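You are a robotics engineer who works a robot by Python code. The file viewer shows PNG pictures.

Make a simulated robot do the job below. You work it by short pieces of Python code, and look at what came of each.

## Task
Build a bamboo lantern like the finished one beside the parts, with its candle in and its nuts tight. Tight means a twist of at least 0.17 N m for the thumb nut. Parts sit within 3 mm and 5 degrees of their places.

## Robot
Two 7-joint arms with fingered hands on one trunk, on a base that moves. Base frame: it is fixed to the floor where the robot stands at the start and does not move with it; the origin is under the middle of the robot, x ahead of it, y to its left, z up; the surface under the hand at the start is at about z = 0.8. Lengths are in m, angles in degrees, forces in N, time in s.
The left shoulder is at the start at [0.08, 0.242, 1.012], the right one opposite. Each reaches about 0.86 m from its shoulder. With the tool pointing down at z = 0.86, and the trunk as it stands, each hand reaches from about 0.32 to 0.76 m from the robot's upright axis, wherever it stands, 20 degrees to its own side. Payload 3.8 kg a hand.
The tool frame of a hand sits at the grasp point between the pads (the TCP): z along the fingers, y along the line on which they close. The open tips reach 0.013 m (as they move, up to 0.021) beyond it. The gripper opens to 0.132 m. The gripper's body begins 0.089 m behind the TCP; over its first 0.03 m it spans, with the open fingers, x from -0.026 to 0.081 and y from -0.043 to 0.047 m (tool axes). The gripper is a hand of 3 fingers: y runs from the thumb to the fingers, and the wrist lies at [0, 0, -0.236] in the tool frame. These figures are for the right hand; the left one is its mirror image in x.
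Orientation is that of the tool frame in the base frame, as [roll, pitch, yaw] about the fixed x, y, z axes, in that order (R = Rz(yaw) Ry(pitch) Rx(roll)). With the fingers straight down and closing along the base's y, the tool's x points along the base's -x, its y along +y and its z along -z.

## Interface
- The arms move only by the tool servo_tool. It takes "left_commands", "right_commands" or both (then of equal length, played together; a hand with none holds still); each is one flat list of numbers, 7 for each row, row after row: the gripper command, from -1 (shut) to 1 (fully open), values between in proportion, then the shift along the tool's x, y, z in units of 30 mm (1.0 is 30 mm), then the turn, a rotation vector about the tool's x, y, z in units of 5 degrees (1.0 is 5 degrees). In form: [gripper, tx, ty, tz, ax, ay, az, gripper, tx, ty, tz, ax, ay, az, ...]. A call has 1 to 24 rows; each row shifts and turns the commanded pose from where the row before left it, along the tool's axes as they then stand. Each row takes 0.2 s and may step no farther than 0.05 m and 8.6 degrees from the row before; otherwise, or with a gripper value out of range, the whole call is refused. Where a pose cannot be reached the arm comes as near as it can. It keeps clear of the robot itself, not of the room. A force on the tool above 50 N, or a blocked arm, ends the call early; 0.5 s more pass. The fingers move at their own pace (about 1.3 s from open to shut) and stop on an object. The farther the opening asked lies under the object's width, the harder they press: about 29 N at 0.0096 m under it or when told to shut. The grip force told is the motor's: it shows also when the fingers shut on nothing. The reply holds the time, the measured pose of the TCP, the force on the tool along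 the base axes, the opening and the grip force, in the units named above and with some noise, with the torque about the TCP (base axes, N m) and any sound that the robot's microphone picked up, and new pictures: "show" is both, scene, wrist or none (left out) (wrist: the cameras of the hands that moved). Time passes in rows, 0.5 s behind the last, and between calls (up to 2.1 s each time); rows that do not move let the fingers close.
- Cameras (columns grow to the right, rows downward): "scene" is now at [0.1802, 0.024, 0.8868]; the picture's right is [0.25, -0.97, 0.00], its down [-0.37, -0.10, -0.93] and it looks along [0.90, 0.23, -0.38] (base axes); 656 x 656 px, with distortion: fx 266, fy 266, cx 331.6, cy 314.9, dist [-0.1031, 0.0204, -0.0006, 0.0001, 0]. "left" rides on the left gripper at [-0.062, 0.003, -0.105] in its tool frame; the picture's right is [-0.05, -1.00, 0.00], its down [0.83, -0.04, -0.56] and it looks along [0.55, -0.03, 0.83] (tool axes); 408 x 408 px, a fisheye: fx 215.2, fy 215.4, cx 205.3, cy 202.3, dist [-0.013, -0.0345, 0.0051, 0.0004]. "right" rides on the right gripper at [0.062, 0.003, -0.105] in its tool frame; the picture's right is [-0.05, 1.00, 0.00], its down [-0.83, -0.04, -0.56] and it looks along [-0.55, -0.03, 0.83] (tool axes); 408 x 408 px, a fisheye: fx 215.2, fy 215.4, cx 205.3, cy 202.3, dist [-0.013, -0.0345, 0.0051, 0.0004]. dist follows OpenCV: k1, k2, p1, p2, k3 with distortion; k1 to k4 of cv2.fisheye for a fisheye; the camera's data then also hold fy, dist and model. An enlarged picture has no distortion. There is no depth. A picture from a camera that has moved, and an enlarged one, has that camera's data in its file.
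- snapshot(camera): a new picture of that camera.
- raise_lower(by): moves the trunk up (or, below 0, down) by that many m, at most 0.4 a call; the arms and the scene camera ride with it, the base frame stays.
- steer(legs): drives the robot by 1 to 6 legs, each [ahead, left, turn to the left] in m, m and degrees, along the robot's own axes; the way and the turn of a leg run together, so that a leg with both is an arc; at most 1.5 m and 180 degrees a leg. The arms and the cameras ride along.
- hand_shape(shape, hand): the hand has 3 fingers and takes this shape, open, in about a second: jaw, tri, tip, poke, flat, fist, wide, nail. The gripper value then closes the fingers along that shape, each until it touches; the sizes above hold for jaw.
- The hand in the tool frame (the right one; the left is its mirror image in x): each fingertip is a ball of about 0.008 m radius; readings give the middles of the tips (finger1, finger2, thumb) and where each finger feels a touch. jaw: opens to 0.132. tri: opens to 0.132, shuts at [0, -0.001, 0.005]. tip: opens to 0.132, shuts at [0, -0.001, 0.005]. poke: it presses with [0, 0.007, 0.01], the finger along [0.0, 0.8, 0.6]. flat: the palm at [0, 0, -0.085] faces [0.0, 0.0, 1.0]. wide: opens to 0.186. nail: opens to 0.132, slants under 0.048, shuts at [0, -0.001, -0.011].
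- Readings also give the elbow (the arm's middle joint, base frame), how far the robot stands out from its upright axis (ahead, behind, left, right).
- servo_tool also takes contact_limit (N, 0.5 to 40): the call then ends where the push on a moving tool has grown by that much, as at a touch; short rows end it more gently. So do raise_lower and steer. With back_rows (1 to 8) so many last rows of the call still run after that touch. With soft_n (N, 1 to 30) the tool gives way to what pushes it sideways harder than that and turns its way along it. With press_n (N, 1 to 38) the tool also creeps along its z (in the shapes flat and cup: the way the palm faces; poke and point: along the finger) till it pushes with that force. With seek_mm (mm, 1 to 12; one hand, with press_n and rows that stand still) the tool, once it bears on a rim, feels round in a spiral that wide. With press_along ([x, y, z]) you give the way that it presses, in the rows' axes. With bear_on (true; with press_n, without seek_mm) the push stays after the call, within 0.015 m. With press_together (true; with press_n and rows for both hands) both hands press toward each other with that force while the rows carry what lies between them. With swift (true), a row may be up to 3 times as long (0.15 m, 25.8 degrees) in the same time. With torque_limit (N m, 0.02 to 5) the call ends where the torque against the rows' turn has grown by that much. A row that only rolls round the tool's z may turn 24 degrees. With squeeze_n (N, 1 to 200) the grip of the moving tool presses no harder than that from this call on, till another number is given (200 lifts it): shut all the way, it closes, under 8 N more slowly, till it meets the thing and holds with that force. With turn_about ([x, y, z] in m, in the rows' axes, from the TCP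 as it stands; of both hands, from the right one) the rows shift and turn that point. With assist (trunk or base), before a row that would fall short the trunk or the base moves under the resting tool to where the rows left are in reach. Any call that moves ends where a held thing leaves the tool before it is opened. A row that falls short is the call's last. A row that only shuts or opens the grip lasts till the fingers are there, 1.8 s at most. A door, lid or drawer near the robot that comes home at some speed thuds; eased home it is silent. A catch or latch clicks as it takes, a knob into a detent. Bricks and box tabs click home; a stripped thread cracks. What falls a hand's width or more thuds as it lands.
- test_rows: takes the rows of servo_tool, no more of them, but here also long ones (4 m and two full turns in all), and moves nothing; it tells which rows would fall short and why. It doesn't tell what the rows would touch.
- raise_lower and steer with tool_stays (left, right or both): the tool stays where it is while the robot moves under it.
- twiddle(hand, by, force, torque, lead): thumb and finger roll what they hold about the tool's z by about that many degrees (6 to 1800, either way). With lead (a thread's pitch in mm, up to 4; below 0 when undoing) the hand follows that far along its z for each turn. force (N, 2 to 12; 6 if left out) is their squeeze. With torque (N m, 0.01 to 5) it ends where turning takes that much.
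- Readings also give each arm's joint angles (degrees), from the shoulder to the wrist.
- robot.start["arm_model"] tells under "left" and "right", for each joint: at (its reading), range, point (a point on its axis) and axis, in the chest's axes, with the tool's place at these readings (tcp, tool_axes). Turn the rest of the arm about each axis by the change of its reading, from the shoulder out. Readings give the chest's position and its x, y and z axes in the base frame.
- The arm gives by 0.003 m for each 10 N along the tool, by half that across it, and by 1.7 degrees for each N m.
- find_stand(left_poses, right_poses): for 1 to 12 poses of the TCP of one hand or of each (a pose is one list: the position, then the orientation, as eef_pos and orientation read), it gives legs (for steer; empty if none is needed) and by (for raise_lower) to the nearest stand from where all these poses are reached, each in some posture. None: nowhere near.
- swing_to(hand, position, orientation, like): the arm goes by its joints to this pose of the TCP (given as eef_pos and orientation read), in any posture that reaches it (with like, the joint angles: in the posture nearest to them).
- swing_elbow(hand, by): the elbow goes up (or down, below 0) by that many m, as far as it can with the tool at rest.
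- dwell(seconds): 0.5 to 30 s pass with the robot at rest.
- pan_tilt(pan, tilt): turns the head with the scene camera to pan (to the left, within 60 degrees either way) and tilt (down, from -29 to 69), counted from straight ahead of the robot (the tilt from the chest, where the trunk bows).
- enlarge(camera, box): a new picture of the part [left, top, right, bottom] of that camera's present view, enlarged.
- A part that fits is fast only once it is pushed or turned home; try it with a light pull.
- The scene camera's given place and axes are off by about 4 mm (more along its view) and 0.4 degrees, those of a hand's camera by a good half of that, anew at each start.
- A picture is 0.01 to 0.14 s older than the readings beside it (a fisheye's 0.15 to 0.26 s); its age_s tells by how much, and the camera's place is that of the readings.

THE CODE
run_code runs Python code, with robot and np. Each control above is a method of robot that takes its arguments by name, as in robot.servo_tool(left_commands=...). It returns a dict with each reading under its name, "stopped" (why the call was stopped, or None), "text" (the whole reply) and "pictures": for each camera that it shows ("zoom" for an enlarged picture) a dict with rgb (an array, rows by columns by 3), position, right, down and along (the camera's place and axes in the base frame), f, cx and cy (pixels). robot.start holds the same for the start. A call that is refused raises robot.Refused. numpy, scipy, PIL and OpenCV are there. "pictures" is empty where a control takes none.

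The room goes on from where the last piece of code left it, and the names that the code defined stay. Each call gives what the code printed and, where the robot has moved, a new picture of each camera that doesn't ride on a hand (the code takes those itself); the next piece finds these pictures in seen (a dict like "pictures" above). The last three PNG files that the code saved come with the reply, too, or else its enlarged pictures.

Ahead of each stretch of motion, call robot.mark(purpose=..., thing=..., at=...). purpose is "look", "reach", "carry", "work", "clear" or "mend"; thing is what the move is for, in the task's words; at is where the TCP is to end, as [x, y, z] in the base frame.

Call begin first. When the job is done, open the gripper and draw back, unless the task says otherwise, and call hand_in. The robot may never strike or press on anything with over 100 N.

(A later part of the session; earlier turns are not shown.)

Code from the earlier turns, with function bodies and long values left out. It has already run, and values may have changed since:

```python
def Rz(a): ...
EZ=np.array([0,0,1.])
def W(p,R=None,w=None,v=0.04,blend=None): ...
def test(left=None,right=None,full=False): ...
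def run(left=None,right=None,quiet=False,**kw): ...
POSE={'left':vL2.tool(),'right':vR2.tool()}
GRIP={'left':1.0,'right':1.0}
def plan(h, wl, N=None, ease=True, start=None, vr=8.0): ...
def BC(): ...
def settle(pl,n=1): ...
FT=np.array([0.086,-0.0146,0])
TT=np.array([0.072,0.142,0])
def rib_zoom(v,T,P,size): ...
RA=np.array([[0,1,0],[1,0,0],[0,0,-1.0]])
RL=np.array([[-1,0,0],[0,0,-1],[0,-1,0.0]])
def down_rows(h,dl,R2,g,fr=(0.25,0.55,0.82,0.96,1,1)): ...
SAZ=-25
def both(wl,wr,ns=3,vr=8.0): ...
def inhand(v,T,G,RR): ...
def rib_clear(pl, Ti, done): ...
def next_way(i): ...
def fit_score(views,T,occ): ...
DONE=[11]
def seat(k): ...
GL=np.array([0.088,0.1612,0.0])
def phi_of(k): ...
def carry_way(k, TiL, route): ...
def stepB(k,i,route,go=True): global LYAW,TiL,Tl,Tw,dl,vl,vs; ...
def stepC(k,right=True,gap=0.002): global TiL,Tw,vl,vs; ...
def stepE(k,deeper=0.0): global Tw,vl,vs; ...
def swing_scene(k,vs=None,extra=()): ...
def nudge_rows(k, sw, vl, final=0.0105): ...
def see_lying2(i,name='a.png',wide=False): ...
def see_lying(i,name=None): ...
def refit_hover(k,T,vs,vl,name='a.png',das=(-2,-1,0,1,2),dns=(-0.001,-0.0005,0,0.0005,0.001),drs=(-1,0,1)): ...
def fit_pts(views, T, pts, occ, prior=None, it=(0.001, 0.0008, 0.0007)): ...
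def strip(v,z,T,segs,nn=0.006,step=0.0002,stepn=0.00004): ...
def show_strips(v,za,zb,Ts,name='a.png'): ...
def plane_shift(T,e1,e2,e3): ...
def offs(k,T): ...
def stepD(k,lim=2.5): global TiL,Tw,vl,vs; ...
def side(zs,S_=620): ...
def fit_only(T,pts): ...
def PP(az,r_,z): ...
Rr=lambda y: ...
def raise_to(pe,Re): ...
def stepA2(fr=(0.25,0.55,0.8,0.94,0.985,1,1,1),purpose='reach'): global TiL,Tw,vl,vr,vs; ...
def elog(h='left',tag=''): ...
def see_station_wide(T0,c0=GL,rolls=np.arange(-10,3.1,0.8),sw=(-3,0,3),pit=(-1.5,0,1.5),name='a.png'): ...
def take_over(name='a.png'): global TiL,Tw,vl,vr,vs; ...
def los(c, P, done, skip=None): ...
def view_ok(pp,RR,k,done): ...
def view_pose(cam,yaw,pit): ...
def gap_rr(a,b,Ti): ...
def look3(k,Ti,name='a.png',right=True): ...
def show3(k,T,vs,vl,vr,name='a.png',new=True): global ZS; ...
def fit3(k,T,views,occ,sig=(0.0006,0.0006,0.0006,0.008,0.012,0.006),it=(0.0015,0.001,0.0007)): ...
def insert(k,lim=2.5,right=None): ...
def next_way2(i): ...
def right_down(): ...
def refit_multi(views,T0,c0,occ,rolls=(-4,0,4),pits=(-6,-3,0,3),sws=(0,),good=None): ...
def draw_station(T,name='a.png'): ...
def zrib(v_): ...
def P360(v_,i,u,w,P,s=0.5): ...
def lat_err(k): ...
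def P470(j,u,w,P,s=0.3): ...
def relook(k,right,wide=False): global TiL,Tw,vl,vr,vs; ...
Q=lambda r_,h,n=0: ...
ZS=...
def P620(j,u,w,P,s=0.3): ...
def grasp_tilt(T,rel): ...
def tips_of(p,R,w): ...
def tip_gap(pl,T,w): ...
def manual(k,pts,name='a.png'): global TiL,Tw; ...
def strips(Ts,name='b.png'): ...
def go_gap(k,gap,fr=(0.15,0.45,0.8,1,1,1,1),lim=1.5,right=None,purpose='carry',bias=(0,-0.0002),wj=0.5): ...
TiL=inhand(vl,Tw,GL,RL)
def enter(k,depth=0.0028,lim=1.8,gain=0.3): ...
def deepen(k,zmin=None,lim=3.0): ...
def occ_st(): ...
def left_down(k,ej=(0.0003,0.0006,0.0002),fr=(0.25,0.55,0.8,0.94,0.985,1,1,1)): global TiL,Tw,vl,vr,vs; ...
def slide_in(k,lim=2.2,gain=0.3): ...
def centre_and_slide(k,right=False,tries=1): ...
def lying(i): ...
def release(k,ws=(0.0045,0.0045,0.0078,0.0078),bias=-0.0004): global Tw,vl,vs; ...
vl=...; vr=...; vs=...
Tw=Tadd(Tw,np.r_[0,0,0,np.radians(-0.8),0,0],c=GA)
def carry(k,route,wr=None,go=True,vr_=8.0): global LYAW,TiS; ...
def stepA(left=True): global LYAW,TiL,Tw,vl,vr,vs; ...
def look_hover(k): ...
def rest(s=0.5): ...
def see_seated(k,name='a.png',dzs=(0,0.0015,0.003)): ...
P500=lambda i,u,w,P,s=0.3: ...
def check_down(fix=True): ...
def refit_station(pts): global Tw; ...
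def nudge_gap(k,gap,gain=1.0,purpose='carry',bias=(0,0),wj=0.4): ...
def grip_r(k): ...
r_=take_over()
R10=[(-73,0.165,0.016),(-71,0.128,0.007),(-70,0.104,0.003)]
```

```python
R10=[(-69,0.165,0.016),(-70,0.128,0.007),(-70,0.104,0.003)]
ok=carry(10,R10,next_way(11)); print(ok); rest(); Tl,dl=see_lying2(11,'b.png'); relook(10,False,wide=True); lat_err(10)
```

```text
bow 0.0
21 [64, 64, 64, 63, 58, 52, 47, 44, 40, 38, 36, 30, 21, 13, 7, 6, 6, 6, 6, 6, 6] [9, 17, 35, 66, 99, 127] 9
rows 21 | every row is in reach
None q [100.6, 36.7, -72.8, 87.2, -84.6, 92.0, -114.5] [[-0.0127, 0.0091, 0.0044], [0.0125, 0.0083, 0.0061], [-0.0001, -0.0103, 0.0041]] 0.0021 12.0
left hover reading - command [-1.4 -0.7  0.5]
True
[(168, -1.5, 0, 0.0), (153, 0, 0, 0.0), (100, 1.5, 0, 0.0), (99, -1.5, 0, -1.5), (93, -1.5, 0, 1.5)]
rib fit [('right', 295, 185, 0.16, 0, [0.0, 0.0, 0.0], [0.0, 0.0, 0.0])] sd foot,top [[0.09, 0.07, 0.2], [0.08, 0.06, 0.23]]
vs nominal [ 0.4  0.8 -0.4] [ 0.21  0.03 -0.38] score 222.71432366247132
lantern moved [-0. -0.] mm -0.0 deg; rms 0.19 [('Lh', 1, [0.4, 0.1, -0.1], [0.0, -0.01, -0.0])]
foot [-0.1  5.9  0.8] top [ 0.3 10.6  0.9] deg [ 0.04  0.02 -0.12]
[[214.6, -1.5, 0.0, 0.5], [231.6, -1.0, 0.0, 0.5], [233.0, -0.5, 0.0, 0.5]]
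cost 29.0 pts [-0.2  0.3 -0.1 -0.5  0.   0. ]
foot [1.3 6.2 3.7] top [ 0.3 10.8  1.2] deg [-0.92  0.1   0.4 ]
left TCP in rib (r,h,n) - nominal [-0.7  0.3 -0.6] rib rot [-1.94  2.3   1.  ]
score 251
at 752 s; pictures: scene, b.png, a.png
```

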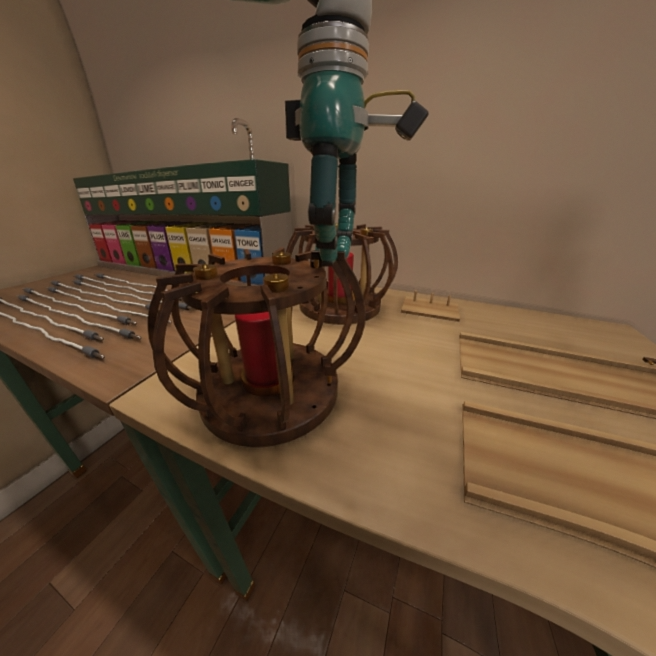

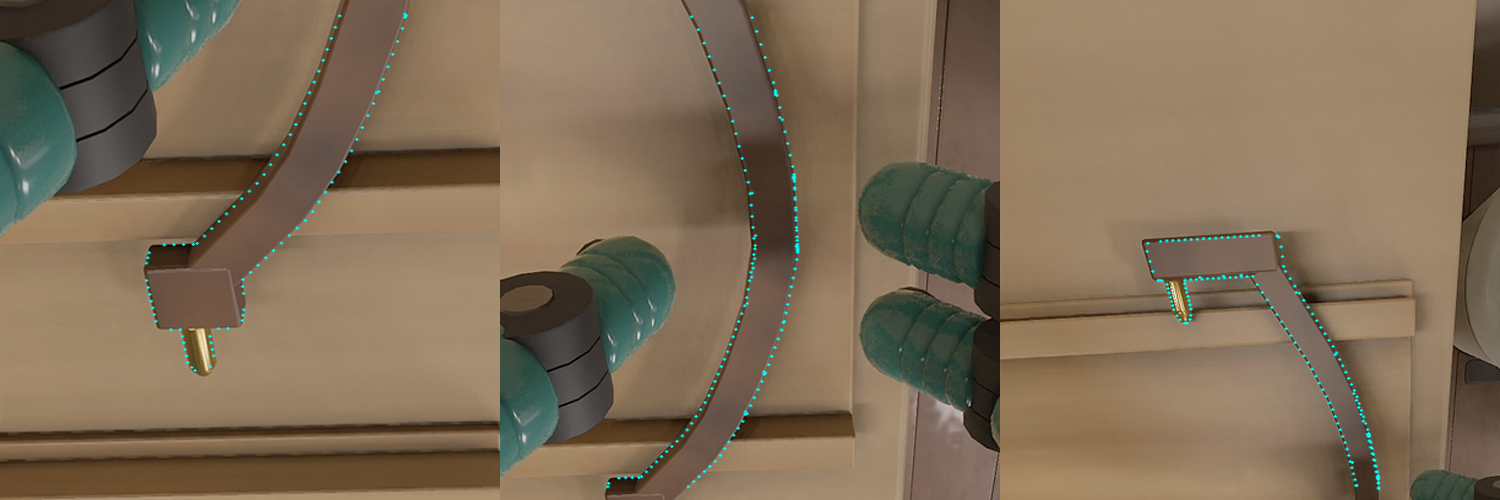

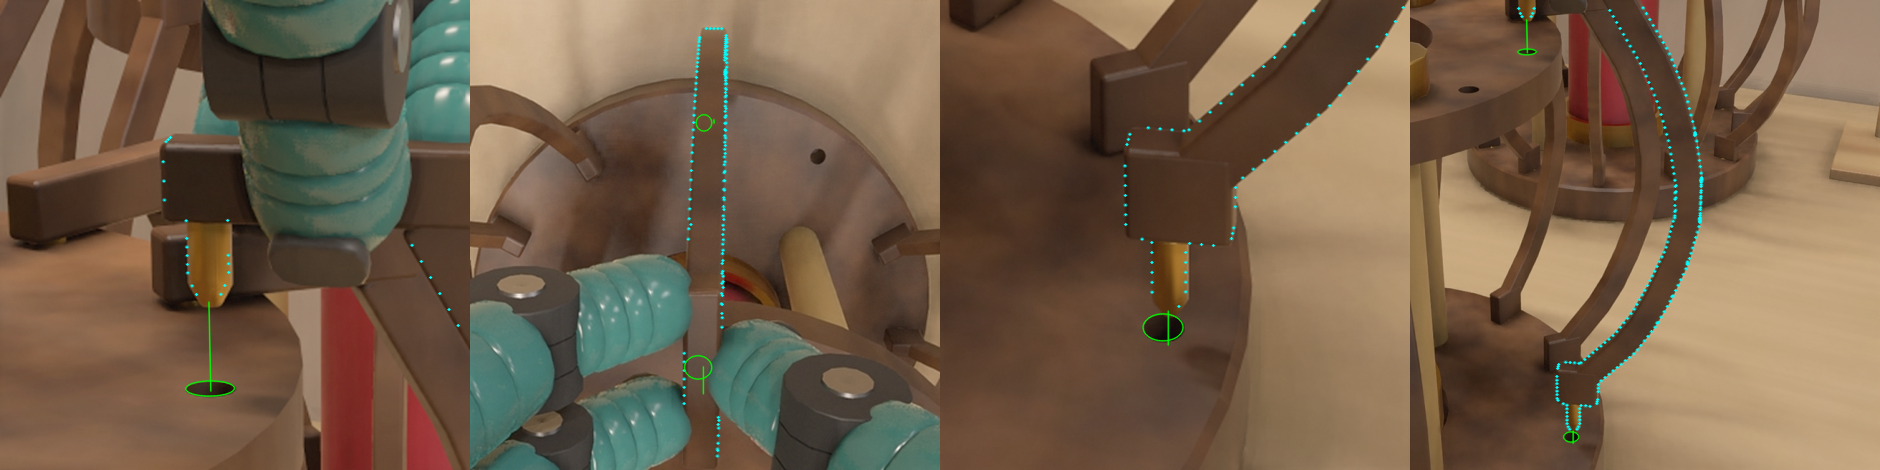

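```python
go_gap(10,0.002,fr=(0.2,0.55,0.85,1,1,1),right=down_rows('right',dl-0.0005*EZ,Tl[1]@RA,GRIP['right']),bias=(0,0),wj=0.4,lim=2.0); relook(10,False); lat_err(10)
```

```text
None [-0.3, -0.1, 0.4] [[-0.0127, 0.0091, 0.0044], [0.0125, 0.0083, 0.0061], [-0.0001, -0.0103, 0.0041]] 0.0021 12.2
left gap reading - command [ 0.5 -0.1 -0.8]
lantern moved [-0. -0.] mm -0.0 deg; rms 0.19 [('Lh', 1, [0.2, 0.4, 0.0], [0.01, -0.0, -0.0])]
foot [-2.   1.  -1.1] top [-0.8  5.7 -0.5] deg [ 0.23  0.01 -0.38]
cost 30.4 pts [-0.1  0.1  0.  -0.1  0.   0.1]
foot [-2.   1.1 -0.9] top [-0.9  5.8 -0.4] deg [ 0.16  0.03 -0.35]
left TCP in rib (r,h,n) - nominal [-0.6  0.2 -0.6] rib rot [-2.01  2.31  1.03]
score 245
at 753 s; pictures: scene, a.png
```

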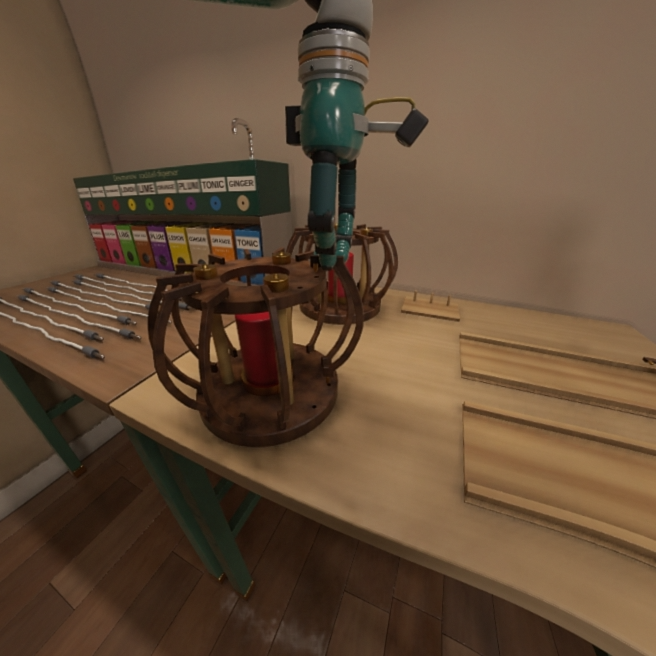

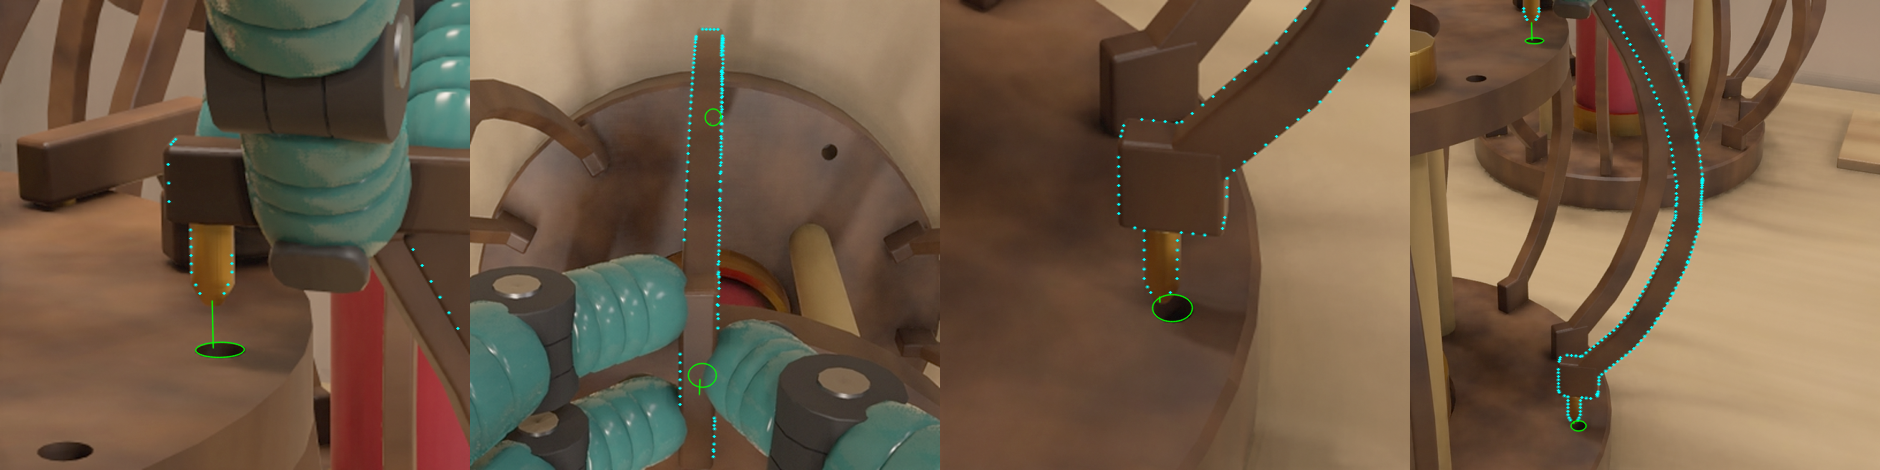

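```python
print(centre_and_slide(10))
```

```text
[ 1.8 -0.   0.5] None [0.3, 0.0, 0.4] [[-0.0127, 0.0091, 0.0044], [0.0125, 0.0083, 0.0061], [-0.0001, -0.0103, 0.0041]] 0.0021
left gap2 reading - command [0.  0.4 0.4]
lantern moved [-0. -0.] mm -0.0 deg; rms 0.17 [('Lh', 1, [0.4, 0.1, -0.1], [0.0, -0.01, -0.0])]
foot [ 0.2  1.7 -0.5] top [ 1.2  6.4 -0. ] deg [ 0.16  0.07 -0.33]
cost 28.5 pts [-0.1  0.4 -0.  -0.  -0.   0.3]
foot [ 0.4  1.9 -0.4] top [ 1.2  6.6 -0. ] deg [ 0.14  0.06 -0.25]
left TCP in rib (r,h,n) - nominal [-0.6 -0.  -0.6] rib rot [-2.03  2.31  1.11]
score 240
[0.0006 0.0012 0.0009 0.0019]
slide 0.0109 None [0.1, 0.0, 0.5] [[-0.012, 0.0085, 0.0039], [0.0113, 0.0073, 0.0055], [-0.0006, -0.0081, 0.0034]] 0.0016
left in reading - command [-1.5  0.1 -0.1]
lantern moved [-0. -0.] mm -0.0 deg; rms 0.36 [('Lh', 1, [0.8, 0.2, -0.2], [0.0, -0.02, -0.0])]
foot [-0.6 -9.2  0.3] top [ 0.  -4.5  0.7] deg [ 0.13  0.14 -0.2 ]
cost 19.9 pts [-0.   0.3 -0.2 -0.3 -0.3  0.2]
foot [-0.4 -9.   0.6] top [ 0.  -4.3  0.6] deg [ 0.01 -0.04 -0.11]
left TCP in rib (r,h,n) - nominal [-0.6 -0.2 -0.5] rib rot [-2.14  2.13  1.2 ]
score 227
True
at 756 s; pictures: scene, a.png
```

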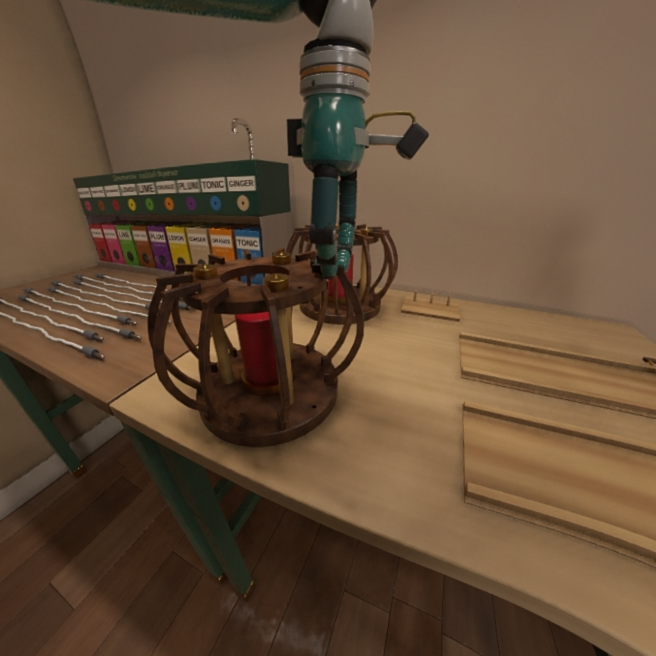

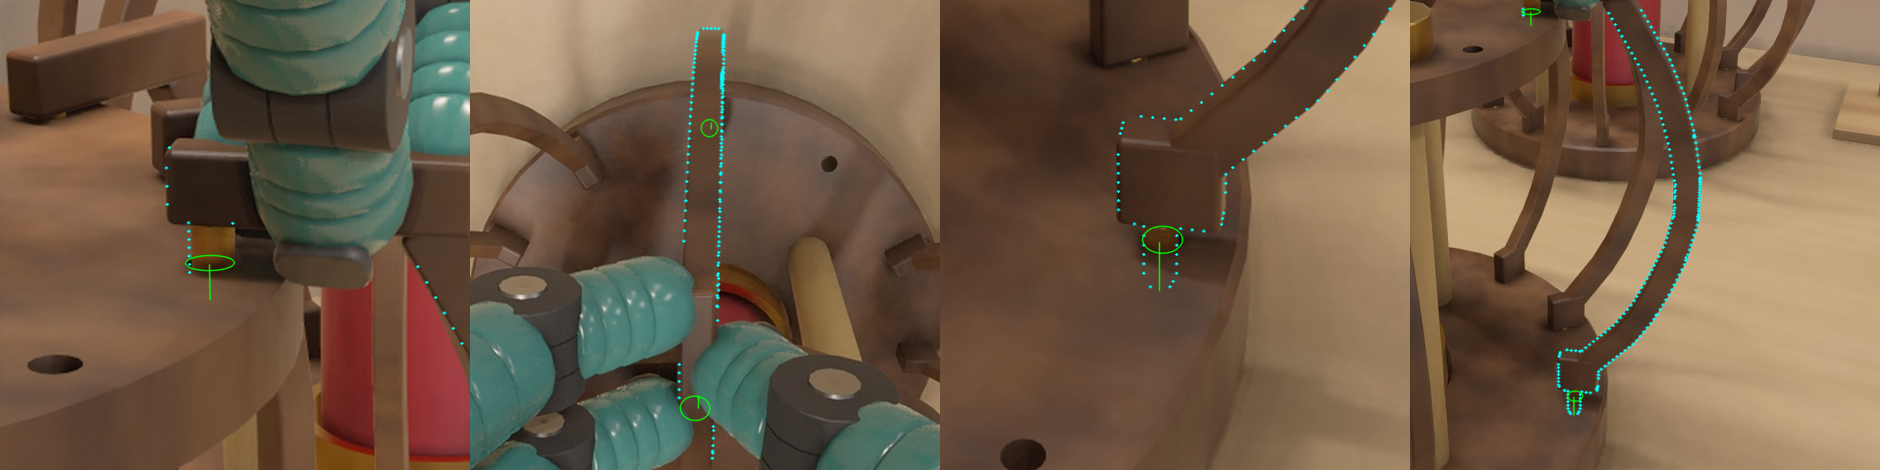

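```python
release(10)
```

```text
lat [-0.5 -0.6 -0.9] None [-0.9, 0.6, 0.4] None
lantern moved [-0. -0.] mm -0.0 deg; rms 0.43 [('Lh', 1, [0.9, 0.2, -0.2], [0.0, -0.02, -0.0])]
rib fit [('scene', 235, 162, 0.17, 2, [0.0, -0.0, 0.0], [0.0, -0.0, -0.01]), ('left', 201, 156, 0.16, 1, [0.9, 0.3, -0.1], [-0.01, -0.03, 0.01])] sd foot,top [[0.17, 0.2, 0.37], [0.13, 0.2, 0.23]]
off seat: top pin (r,h,n) [-0.   0.1  0.4] foot [0.2 0.1 0.1] deg [ 0.1 -0.1  0.1]
10 scene swing [ 0.2  0.7 -0. ] [0.2 0.2 0.8] [128, 131, 131, 136, 137, 146, 145, 144, 133, 126, 115, 105, 97]
at 759 s; pictures: scene, a.png
```

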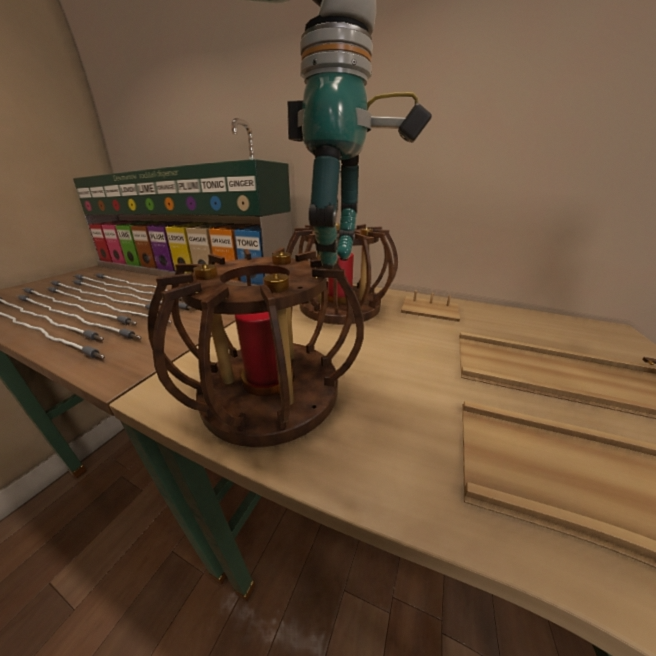

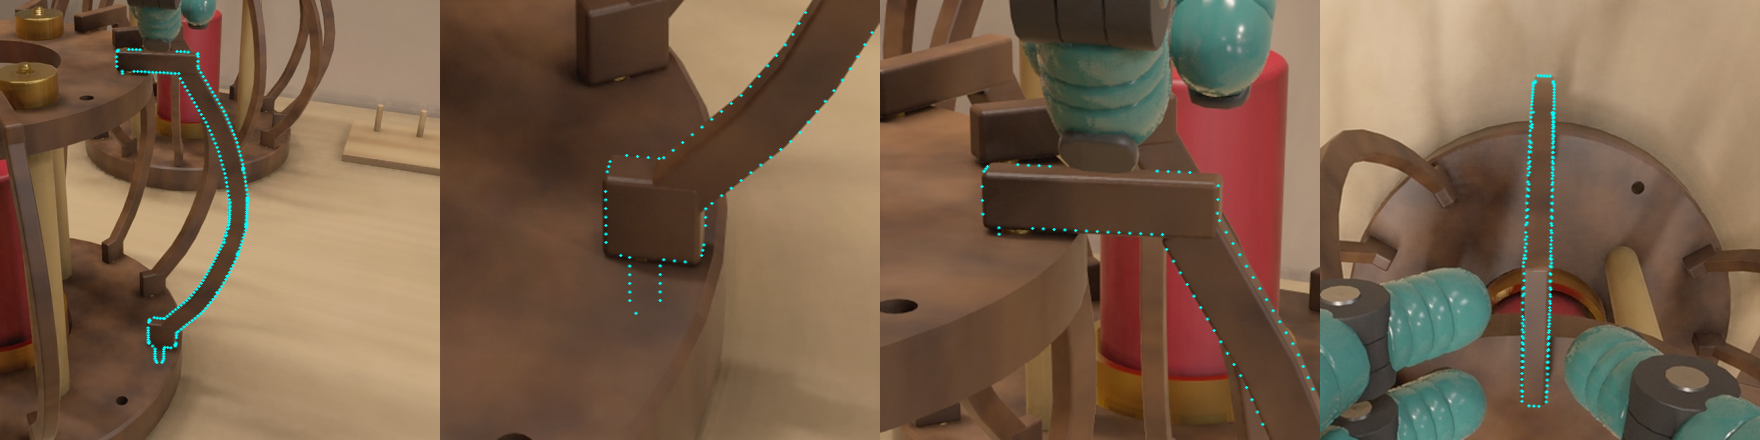

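```python
print(DONE); r_=check_down() and stepA(); print(r_)
```

```text
[11, 3, 2, 1, 0, 4, 5, 6, 7, 8, 10]
right TCP in rib (r,h,n) - nominal [ 0.4  0.6 -0.3] rib rot [-0.29  0.06  0.42]
rows 20 | every row is in reach
right 0.0077 11.2 [[0.0115, 0.0048, 0.0041], [-0.0096, 0.0061, 0.0034], [0.001, -0.003, 0.0041]]
q [5.7, 41.8, -19.4, 124.8, -140.3, 11.1, -91.0] [112.4, 19.6, -71.9, 70.8, -78.0, 95.3, -63.7] 0.0069 11.1 [[0.0107, 0.0046, 0.0035], [-0.0102, 0.0072, 0.0046], [0.0011, -0.002, 0.0041]]
left station hover reading - command [-0.4  0.1 -0.3]
[[125.2, -2.0, 0.0, 1.0], [127.6, 3.0, 0.0, 1.0], [129.4, -1.0, 0.0, 0.0]]
rib fit [('scene', 119, 71, 0.24, 2, [-0.3, -0.3, 0.2], [0.03, -0.01, -0.0]), ('left', 79, 66, 0.1, 0, [-0.5, -1.2, 0.0], [-0.0, 0.0, -0.01]), ('right', 252, 117, 0.32, 0, [0.4, 2.9, -0.6], [-0.04, -0.01, -0.02])] sd foot,top [[0.33, 0.25, 0.28], [0.35, 0.25, 0.32]]
right TCP in rib (r,h,n) - nominal [-3.  -0.6  0.5] rib rot [-1.69  2.45 -0.44]
score 300
True
at 765 s; pictures: scene, a.png
```

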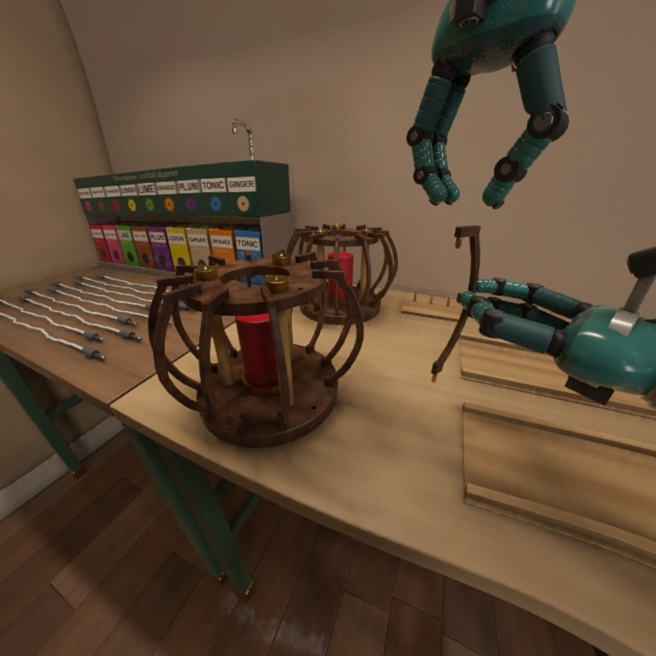

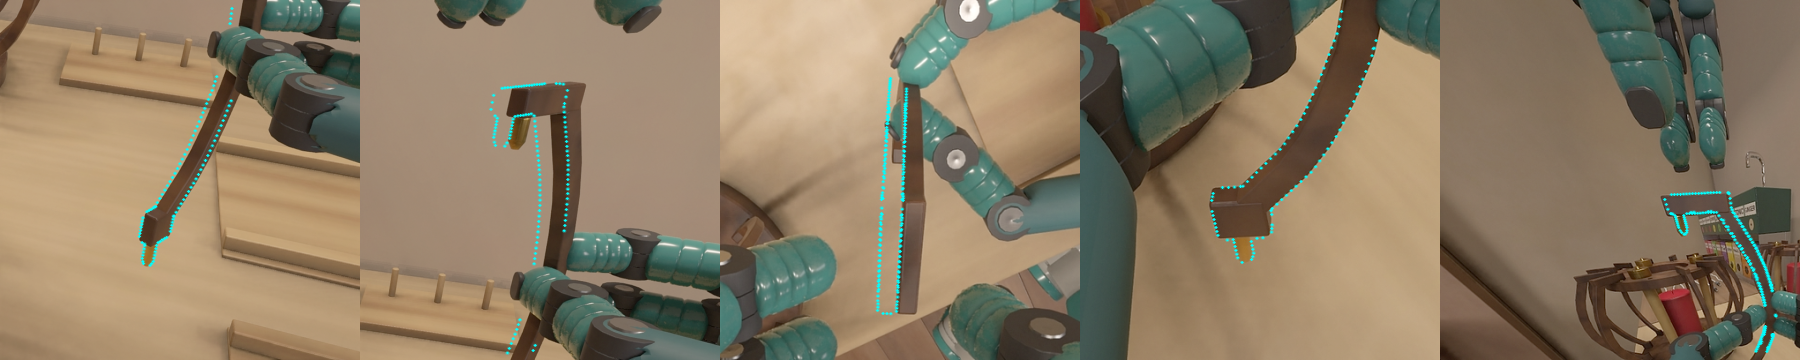

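```python
refit_station([P360(vs,0,148,265,FT),P360(vs,1,156,150,TT),P360(vr,0,165,261,FT),P360(vr,1,245,235,TT),P360(vl,0,187,313,(0.0678,0.1604,0)),P360(vl,0,195,202,(0.1028,0.1604,0))])
```

```text
[ 0.7  1.5 -0.7 -0.1  0.4 -1.6 -2.2 -0.2 -0.2 -0.9  0.  -1.5]
rib fit [('scene', 203, 192, 0.15, 2, [0.0, -0.2, -0.0], [0.04, 0.0, -0.01]), ('left', 121, 104, 0.06, 0, [-0.2, -0.4, 0.1], [-0.04, 0.01, 0.01]), ('right', 265, 147, 0.24, 0, [-0.3, 1.5, 0.7], [-0.02, -0.02, -0.01])] sd foot,top [[0.27, 0.22, 0.26], [0.29, 0.22, 0.28]]
right TCP in rib (r,h,n) - nominal [-3.   0.5 -1. ] rib rot [ 0.14  2.42 -0.81]
score 428
at 765 s; pictures: a.png
```

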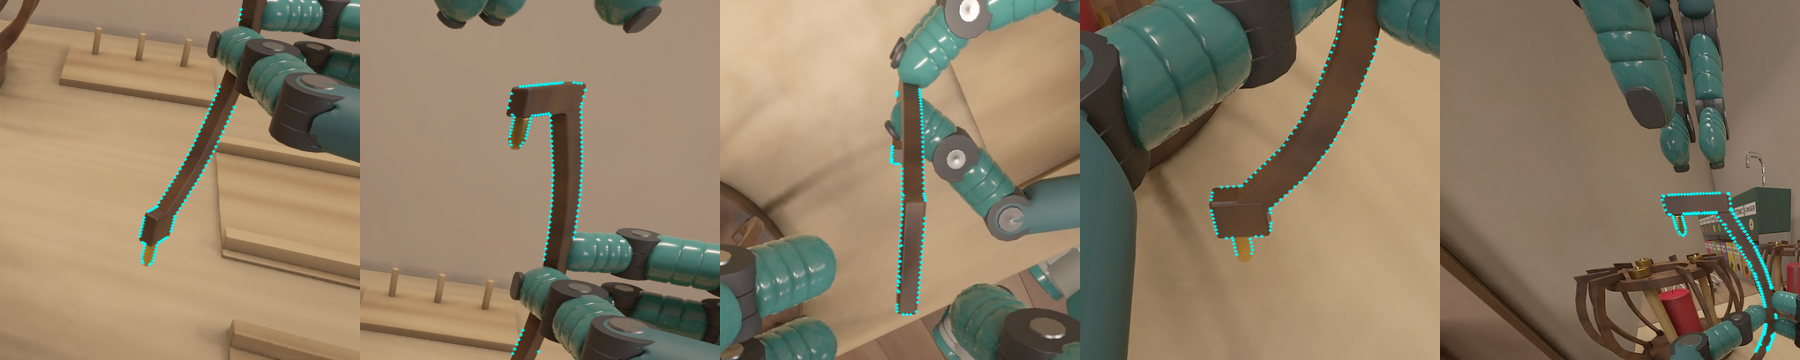

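```python
r_=left_down(9); print(r_)
```

```text
rows 8 | every row is in reach
left grasp reading - command [-0.7  0.7  0.6]
rib fit [('scene', 203, 191, 0.15, 2, [0.1, -0.0, -0.0], [0.02, 0.01, -0.01]), ('left', 154, 150, 0.05, 0, [-0.1, -0.2, -0.1], [-0.01, 0.0, 0.01]), ('right', 191, 152, 0.13, 0, [-0.3, 1.2, 1.1], [0.0, -0.01, -0.0])] sd foot,top [[0.28, 0.22, 0.26], [0.29, 0.22, 0.28]]
left TCP in rib (r,h,n) - nominal [-2.2  1.1  0.6] rib rot [-0.14 -0.18 -0.07]
off target [-1.   0.5  0.3] score 403
True
at 767 s; pictures: scene, a.png
```

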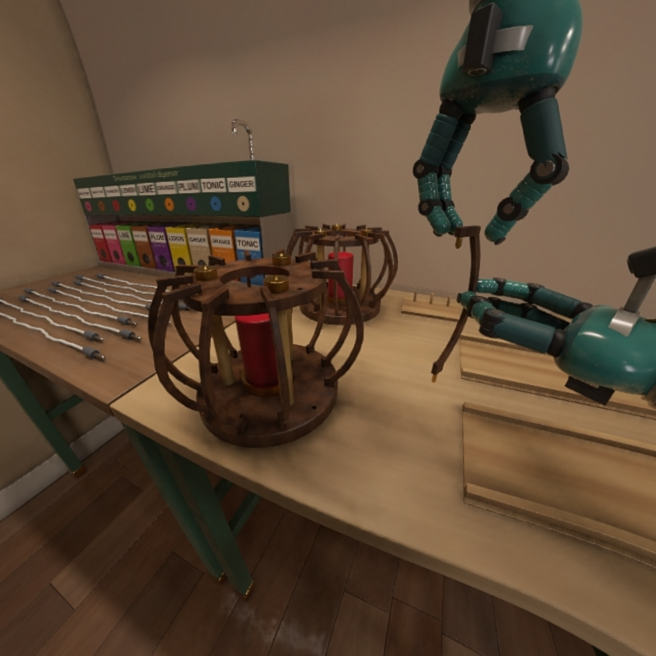

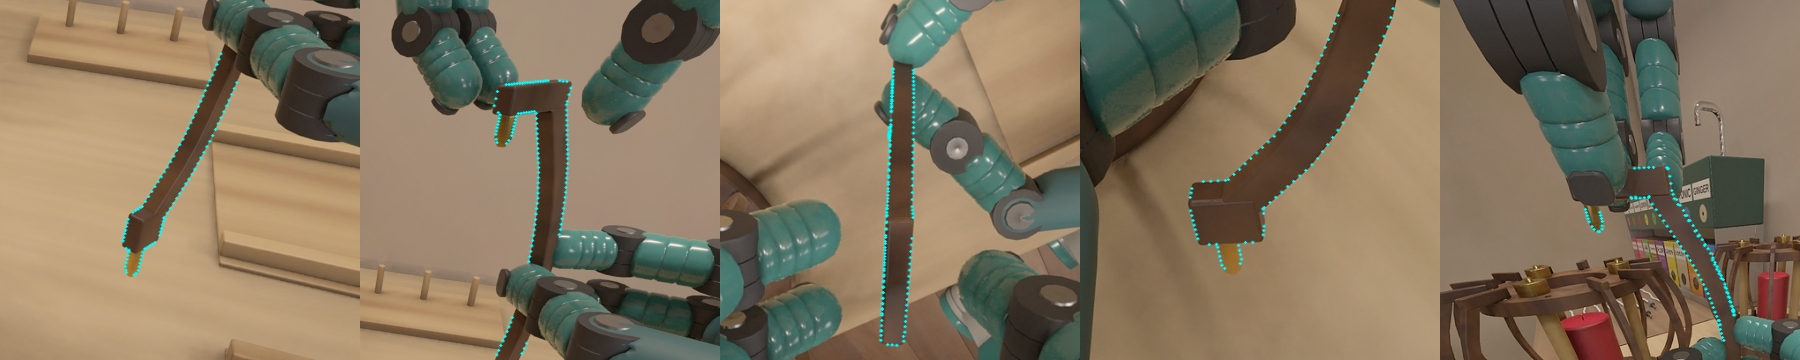

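```python
r_=take_over(); print(r_)
p,R=POSE['right']; print(p,R.round(2),BC(),SAZ)
```

```text
left 0.0026 11.9 [[-0.012, 0.0022, 0.0047], [0.0114, 0.0026, 0.0045], [0.0002, -0.004, 0.0036]] [0.0, 0.6, 0.4] [-0.2, -0.9, 0.2]
[[203.0, -2.6, -2.0, 1.0], [206.5, -1.8, -2.0, 1.0], [210.0, -2.6, 0.0, 1.0]]
rib fit [('scene', 176, 155, 0.14, 2, [-0.5, -0.4, 0.5], [0.0, -0.02, -0.0]), ('left', 131, 124, 0.07, 0, [0.3, -0.3, -0.7], [-0.0, 0.0, -0.01]), ('right', 196, 106, 0.24, 0, [0.1, 1.7, -0.8], [0.01, -0.03, -0.01])] sd foot,top [[0.3, 0.26, 0.28], [0.33, 0.26, 0.3]]
left TCP in rib (r,h,n) - nominal [-2.6  0.4 -1.1] rib rot [-2.65  1.1  -0.47]
[[-0.0122, 0.0079, 0.0057], [0.0115, 0.008, 0.0052], [-0.0005, -0.0116, 0.004]] [[-0.0126, 0.001, 0.0053], [0.011, 0.0018, 0.0051], [0.0002, -0.0038, 0.0039]] 0.0026 11.6
True
[0.3636 0.1653 0.9614] [[ 0.01  0.89  0.46]
 [-0.01 -0.46  0.89]
 [ 1.   -0.01  0.  ]] [0.2828 0.396  0.8227] -25
at 770 s; pictures: scene, a.png
```

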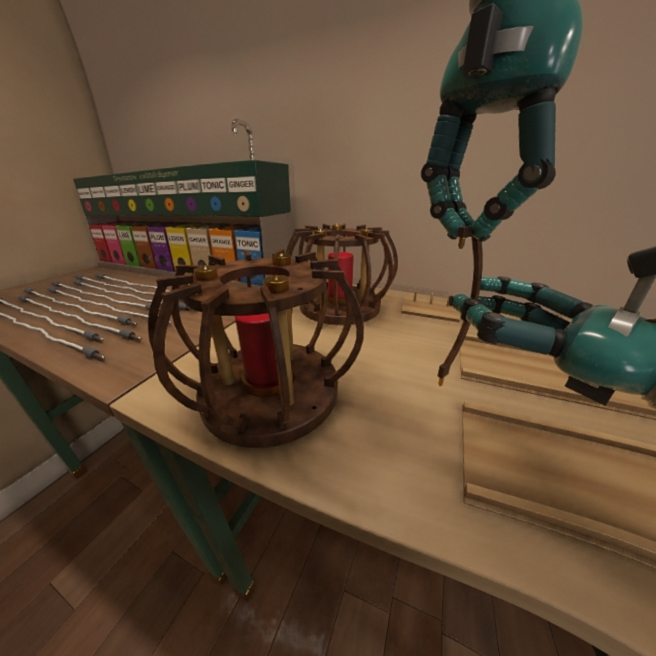

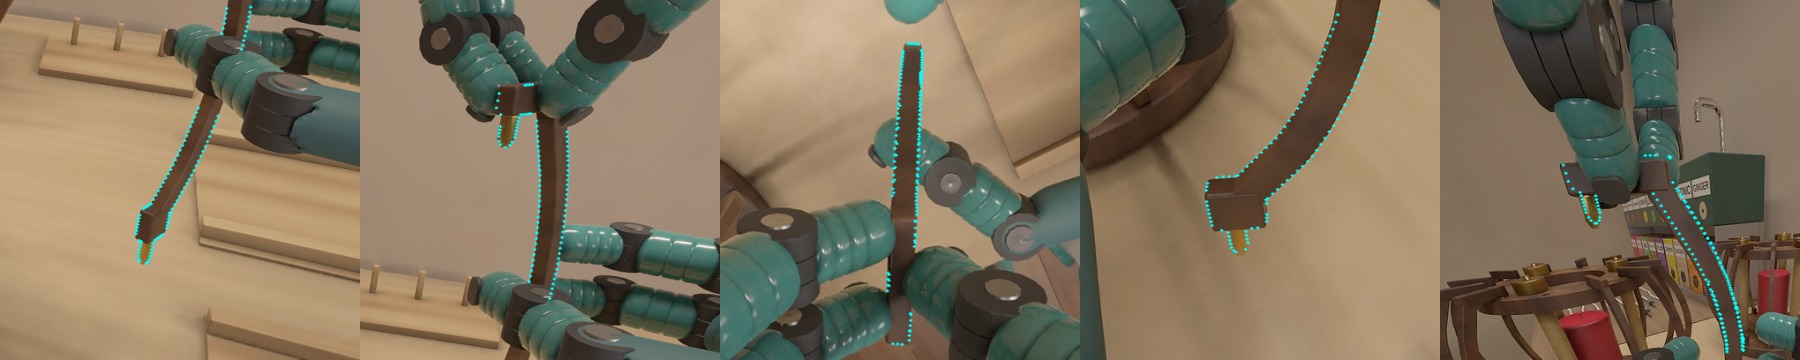

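```python
p,R=POSE['right']; p1=p-0.024*R[:,2]+[0.006,0,0]; p2=p-0.075*R[:,2]+[0.012,-0.004,0.0]; R2=Rz(22)@R
WR9=[W(p1,v=0.02,blend=0.015),W(p2,R2,w=0.12,v=0.02)]
R9=[(-82,0.185,0.024),(-95,0.158,0.015),(-99,0.128,0.007),(-100,0.104,0.003)]
carry(9,R9,WR9,go=False)
wl_,ph=carry_way(9,TiL,R9); a,b=both(wl_,WR9,ns=3,vr=8.0); print(gap_rr(a,b,TiL)); print([round(x[2],2) for x in b])
```

```text
17 [64, 64, 60, 55, 52, 48, 45, 42, 39, 35, 23, 8, 6, 6, 6, 6, 6] [6, 14, 13, 7, 16, 32] 6
rows 17 | every row is in reach
[6, 14, 13, 7, 16, 32, 51, 71, 92, 113, 133, 155, 166, 170, 170, 170, 170]
[-0.55, -0.55, -0.55, -0.55, -0.55, 0.82, 0.82, 0.82, 0.82, 0.82, 0.82, 0.82, 0.82, 0.82, 0.82, 0.82, 0.82]
at 770 s; pictures: scene
```

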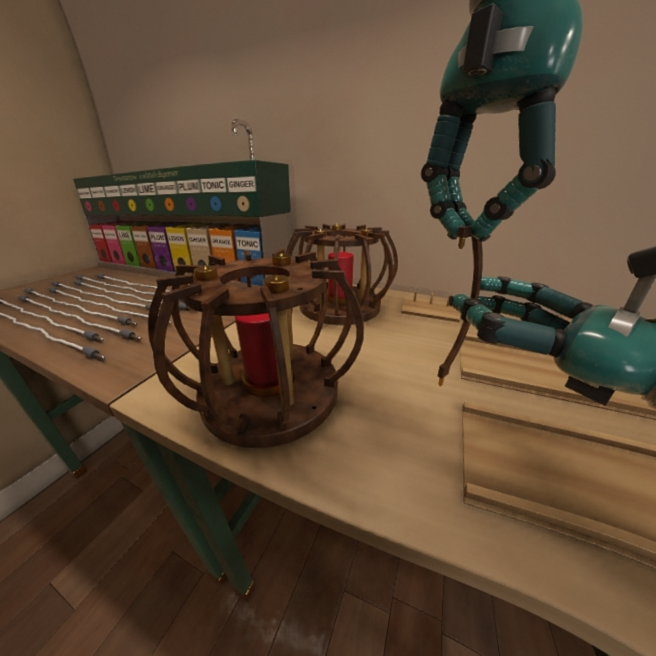

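```python
WR9=[W(p1,v=0.02,blend=0.015),W(p2,R2,w=0.12,v=0.025)]
a=settle(plan('left',wl_,vr=8.0),3); b=plan('right',WR9); print(len(a),len(b)); b=settle(b,len(a)-len(b))
print(gap_rr(a,b,TiL)); print(rib_clear(a,TiL,DONE)); print([round(x[2],2) for x in b]); print(test(left=a,right=b))
```

```text
17 6
[8, 26, 44, 56, 68, 75, 83, 94, 109, 124, 140, 158, 167, 170, 170, 170, 170]
[64, 64, 60, 55, 52, 48, 45, 42, 39, 35, 23, 8, 6, 6, 6, 6, 6]
[-0.55, -0.55, 0.82, 0.82, 0.82, 0.82, 0.82, 0.82, 0.82, 0.82, 0.82, 0.82, 0.82, 0.82, 0.82, 0.82, 0.82]
rows 17 | every row is in reach
True
at 770 s; pictures: scene
```

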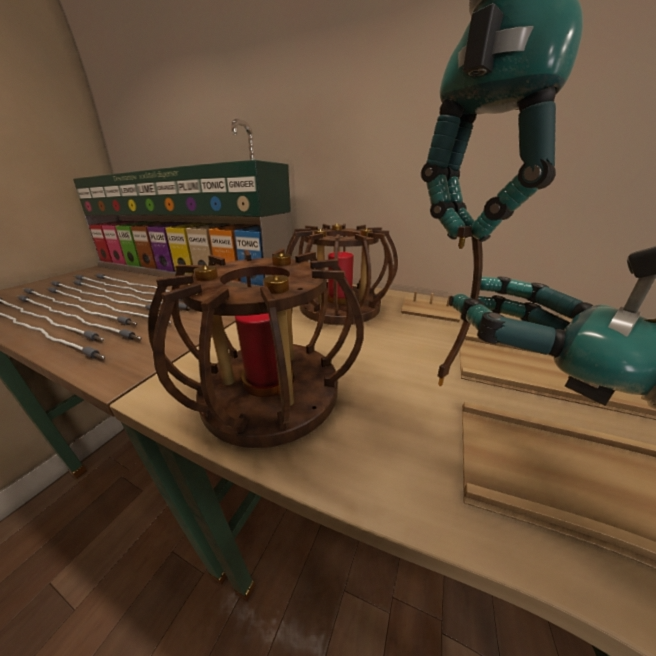

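```python
TiS=TiL; robot.mark(purpose='carry',thing='rib',at=list(ph)); r=run(left=a,right=b,quiet=True); LYAW=phi_of(9)
print(r['stopped'],'q',r['left_joint angles'],r['right_joint angles'],r['left_fingertips'],r['left_gripper_width'],r['left_finger_force']); elog('left','hover')
rest()
try:
    relook(9,True,wide=True); print(lat_err(9))
except Exception as e:
    import traceback; traceback.print_exc()
```

```text
None q [98.1, 43.0, -70.5, 101.2, -84.9, 90.3, -136.0] [25.3, 82.8, -52.6, 116.2, -144.6, -33.3, -64.1] [[-0.0122, 0.0079, 0.0057], [0.0115, 0.008, 0.0052], [-0.0005, -0.0116, 0.004]] 0.0026 12.2
left hover reading - command [-0.3 -0.6  0.1]
lantern moved [0. 0.] mm 0.0 deg; rms 0.00 [('Lh', 0, [0.0, 0.0, 0.0], [0.0, 0.0, 0.0])]
lantern moved [-0. -0.] mm -0.0 deg; rms 0.59 [('Rh', 2, [0.5, 1.0, 0.5], [0.04, -0.03, -0.02])]
foot [1.6 6.  1. ] top [ 1.8 10.6  0.6] deg [-0.17  0.11 -0.03]
[[127.0, -0.5, 0.0, -1.5], [131.2, 0.0, 0.0, -0.5], [138.0, 0.0, 0.0, 0.0]]
cost 50.4 pts [-0.5 -0.5  0.1  0.2 -0.   0.3]
foot [1.8 5.5 0.6] top [ 1.3 10.   0.6] deg [-0.01  0.06  0.23]
left TCP in rib (r,h,n) - nominal [-2.   0.9 -1.2] rib rot [-2.48  1.06 -0.21]
score 157
(np.float64(0.0019372544768043827), np.float64(0.0014115271207029805), np.float64(0.0005486030877574427), np.float64(0.0054713135405159985))
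at 774 s; pictures: scene, a.png
```

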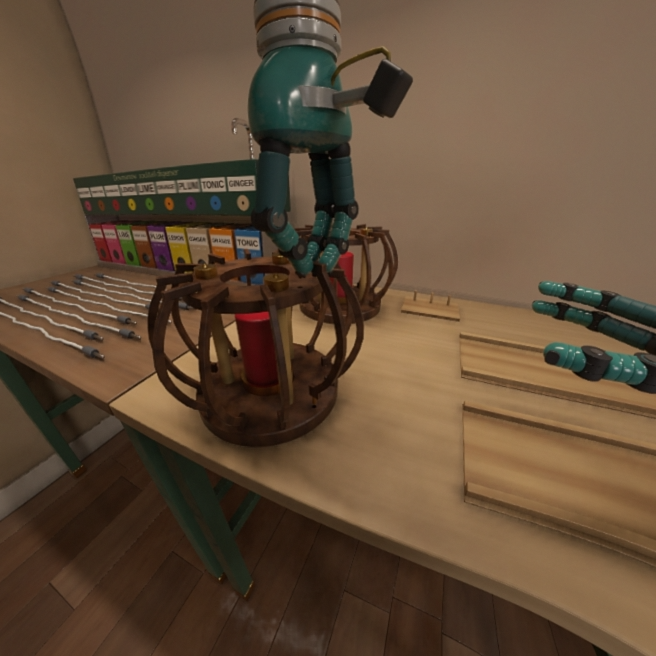

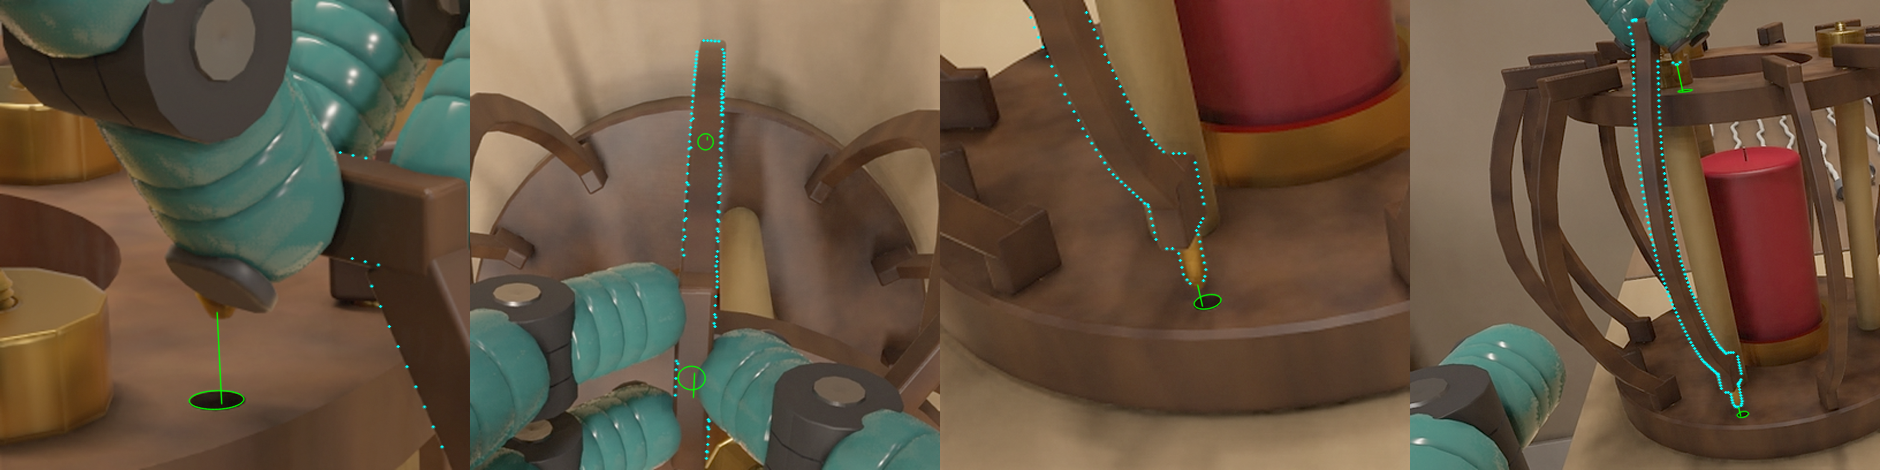

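```python
def relook9(k=9,sig=(0.001,0.001,0.001,0.012,0.02,0.012)):
    global Tw,vs,vl,vr,TiL,ZS
    T,vs,vl,vr=look3(k,TiL,right=True); occ=show3(k,T,vs,vl,vr,name=None)
    ZS=[ZS[0],(vs,rib_zoom(vs,T,(0.088,-0.003,0),30)),(vr,rib_zoom(vr,T,(0.088,-0.003,0),22)),(vr,rib_zoom(vr,T,(0.075,0.148,0),26)),ZS[1]]
    rib_zoom(vs,T,(0.11,0.07,0),130)
    Tw=fit3(k,T,[vs,vl,vr],occ,sig=sig); TiL=inhand(vl,Tw,GL,RL); show3(k,Tw,vs,vl,vr,new=False); print('score',round(fit_score([vs,vl,vr],Tw,occ)))
relook9(); print(lat_err(9))
```

```text
lantern moved [0. 0.] mm 0.0 deg; rms 0.00 [('Lh', 0, [0.0, 0.0, 0.0], [0.0, 0.0, 0.0])]
lantern moved [-0. -0.] mm -0.0 deg; rms 0.56 [('Rh', 1, [0.7, 0.6, 0.8], [0.03, -0.01, -0.03])]
foot [1.8 5.5 0.6] top [ 1.3 10.   0.6] deg [-0.01  0.06  0.23]
cost 58.7 pts [-0.  -0.2 -0.1 -0.  -0.1 -0.3]
foot [1.2 5.3 0.6] top [1.2 9.9 0.5] deg [-0.02 -0.03  0.05]
left TCP in rib (r,h,n) - nominal [-2.   1.  -1.1] rib rot [-2.49  0.96 -0.4 ]
score 246
(np.float64(0.0013378424372309722), np.float64(0.0012709001272133943), np.float64(9.389756423381101e-05), np.float64(0.00532017497248416))
at 774 s; pictures: none, as the robot has not moved
```

View a.png

```text
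The path a.png is not an absolute path, it should start with `/`. Maybe you meant /a.png?
```

```python
show3(9,Tw,vs,vl,vr,name='b.png',new=False); import os; print(os.getcwd())
```

```text
/workdir/runs/start0
at 774 s; pictures: none, as the robot has not moved
```

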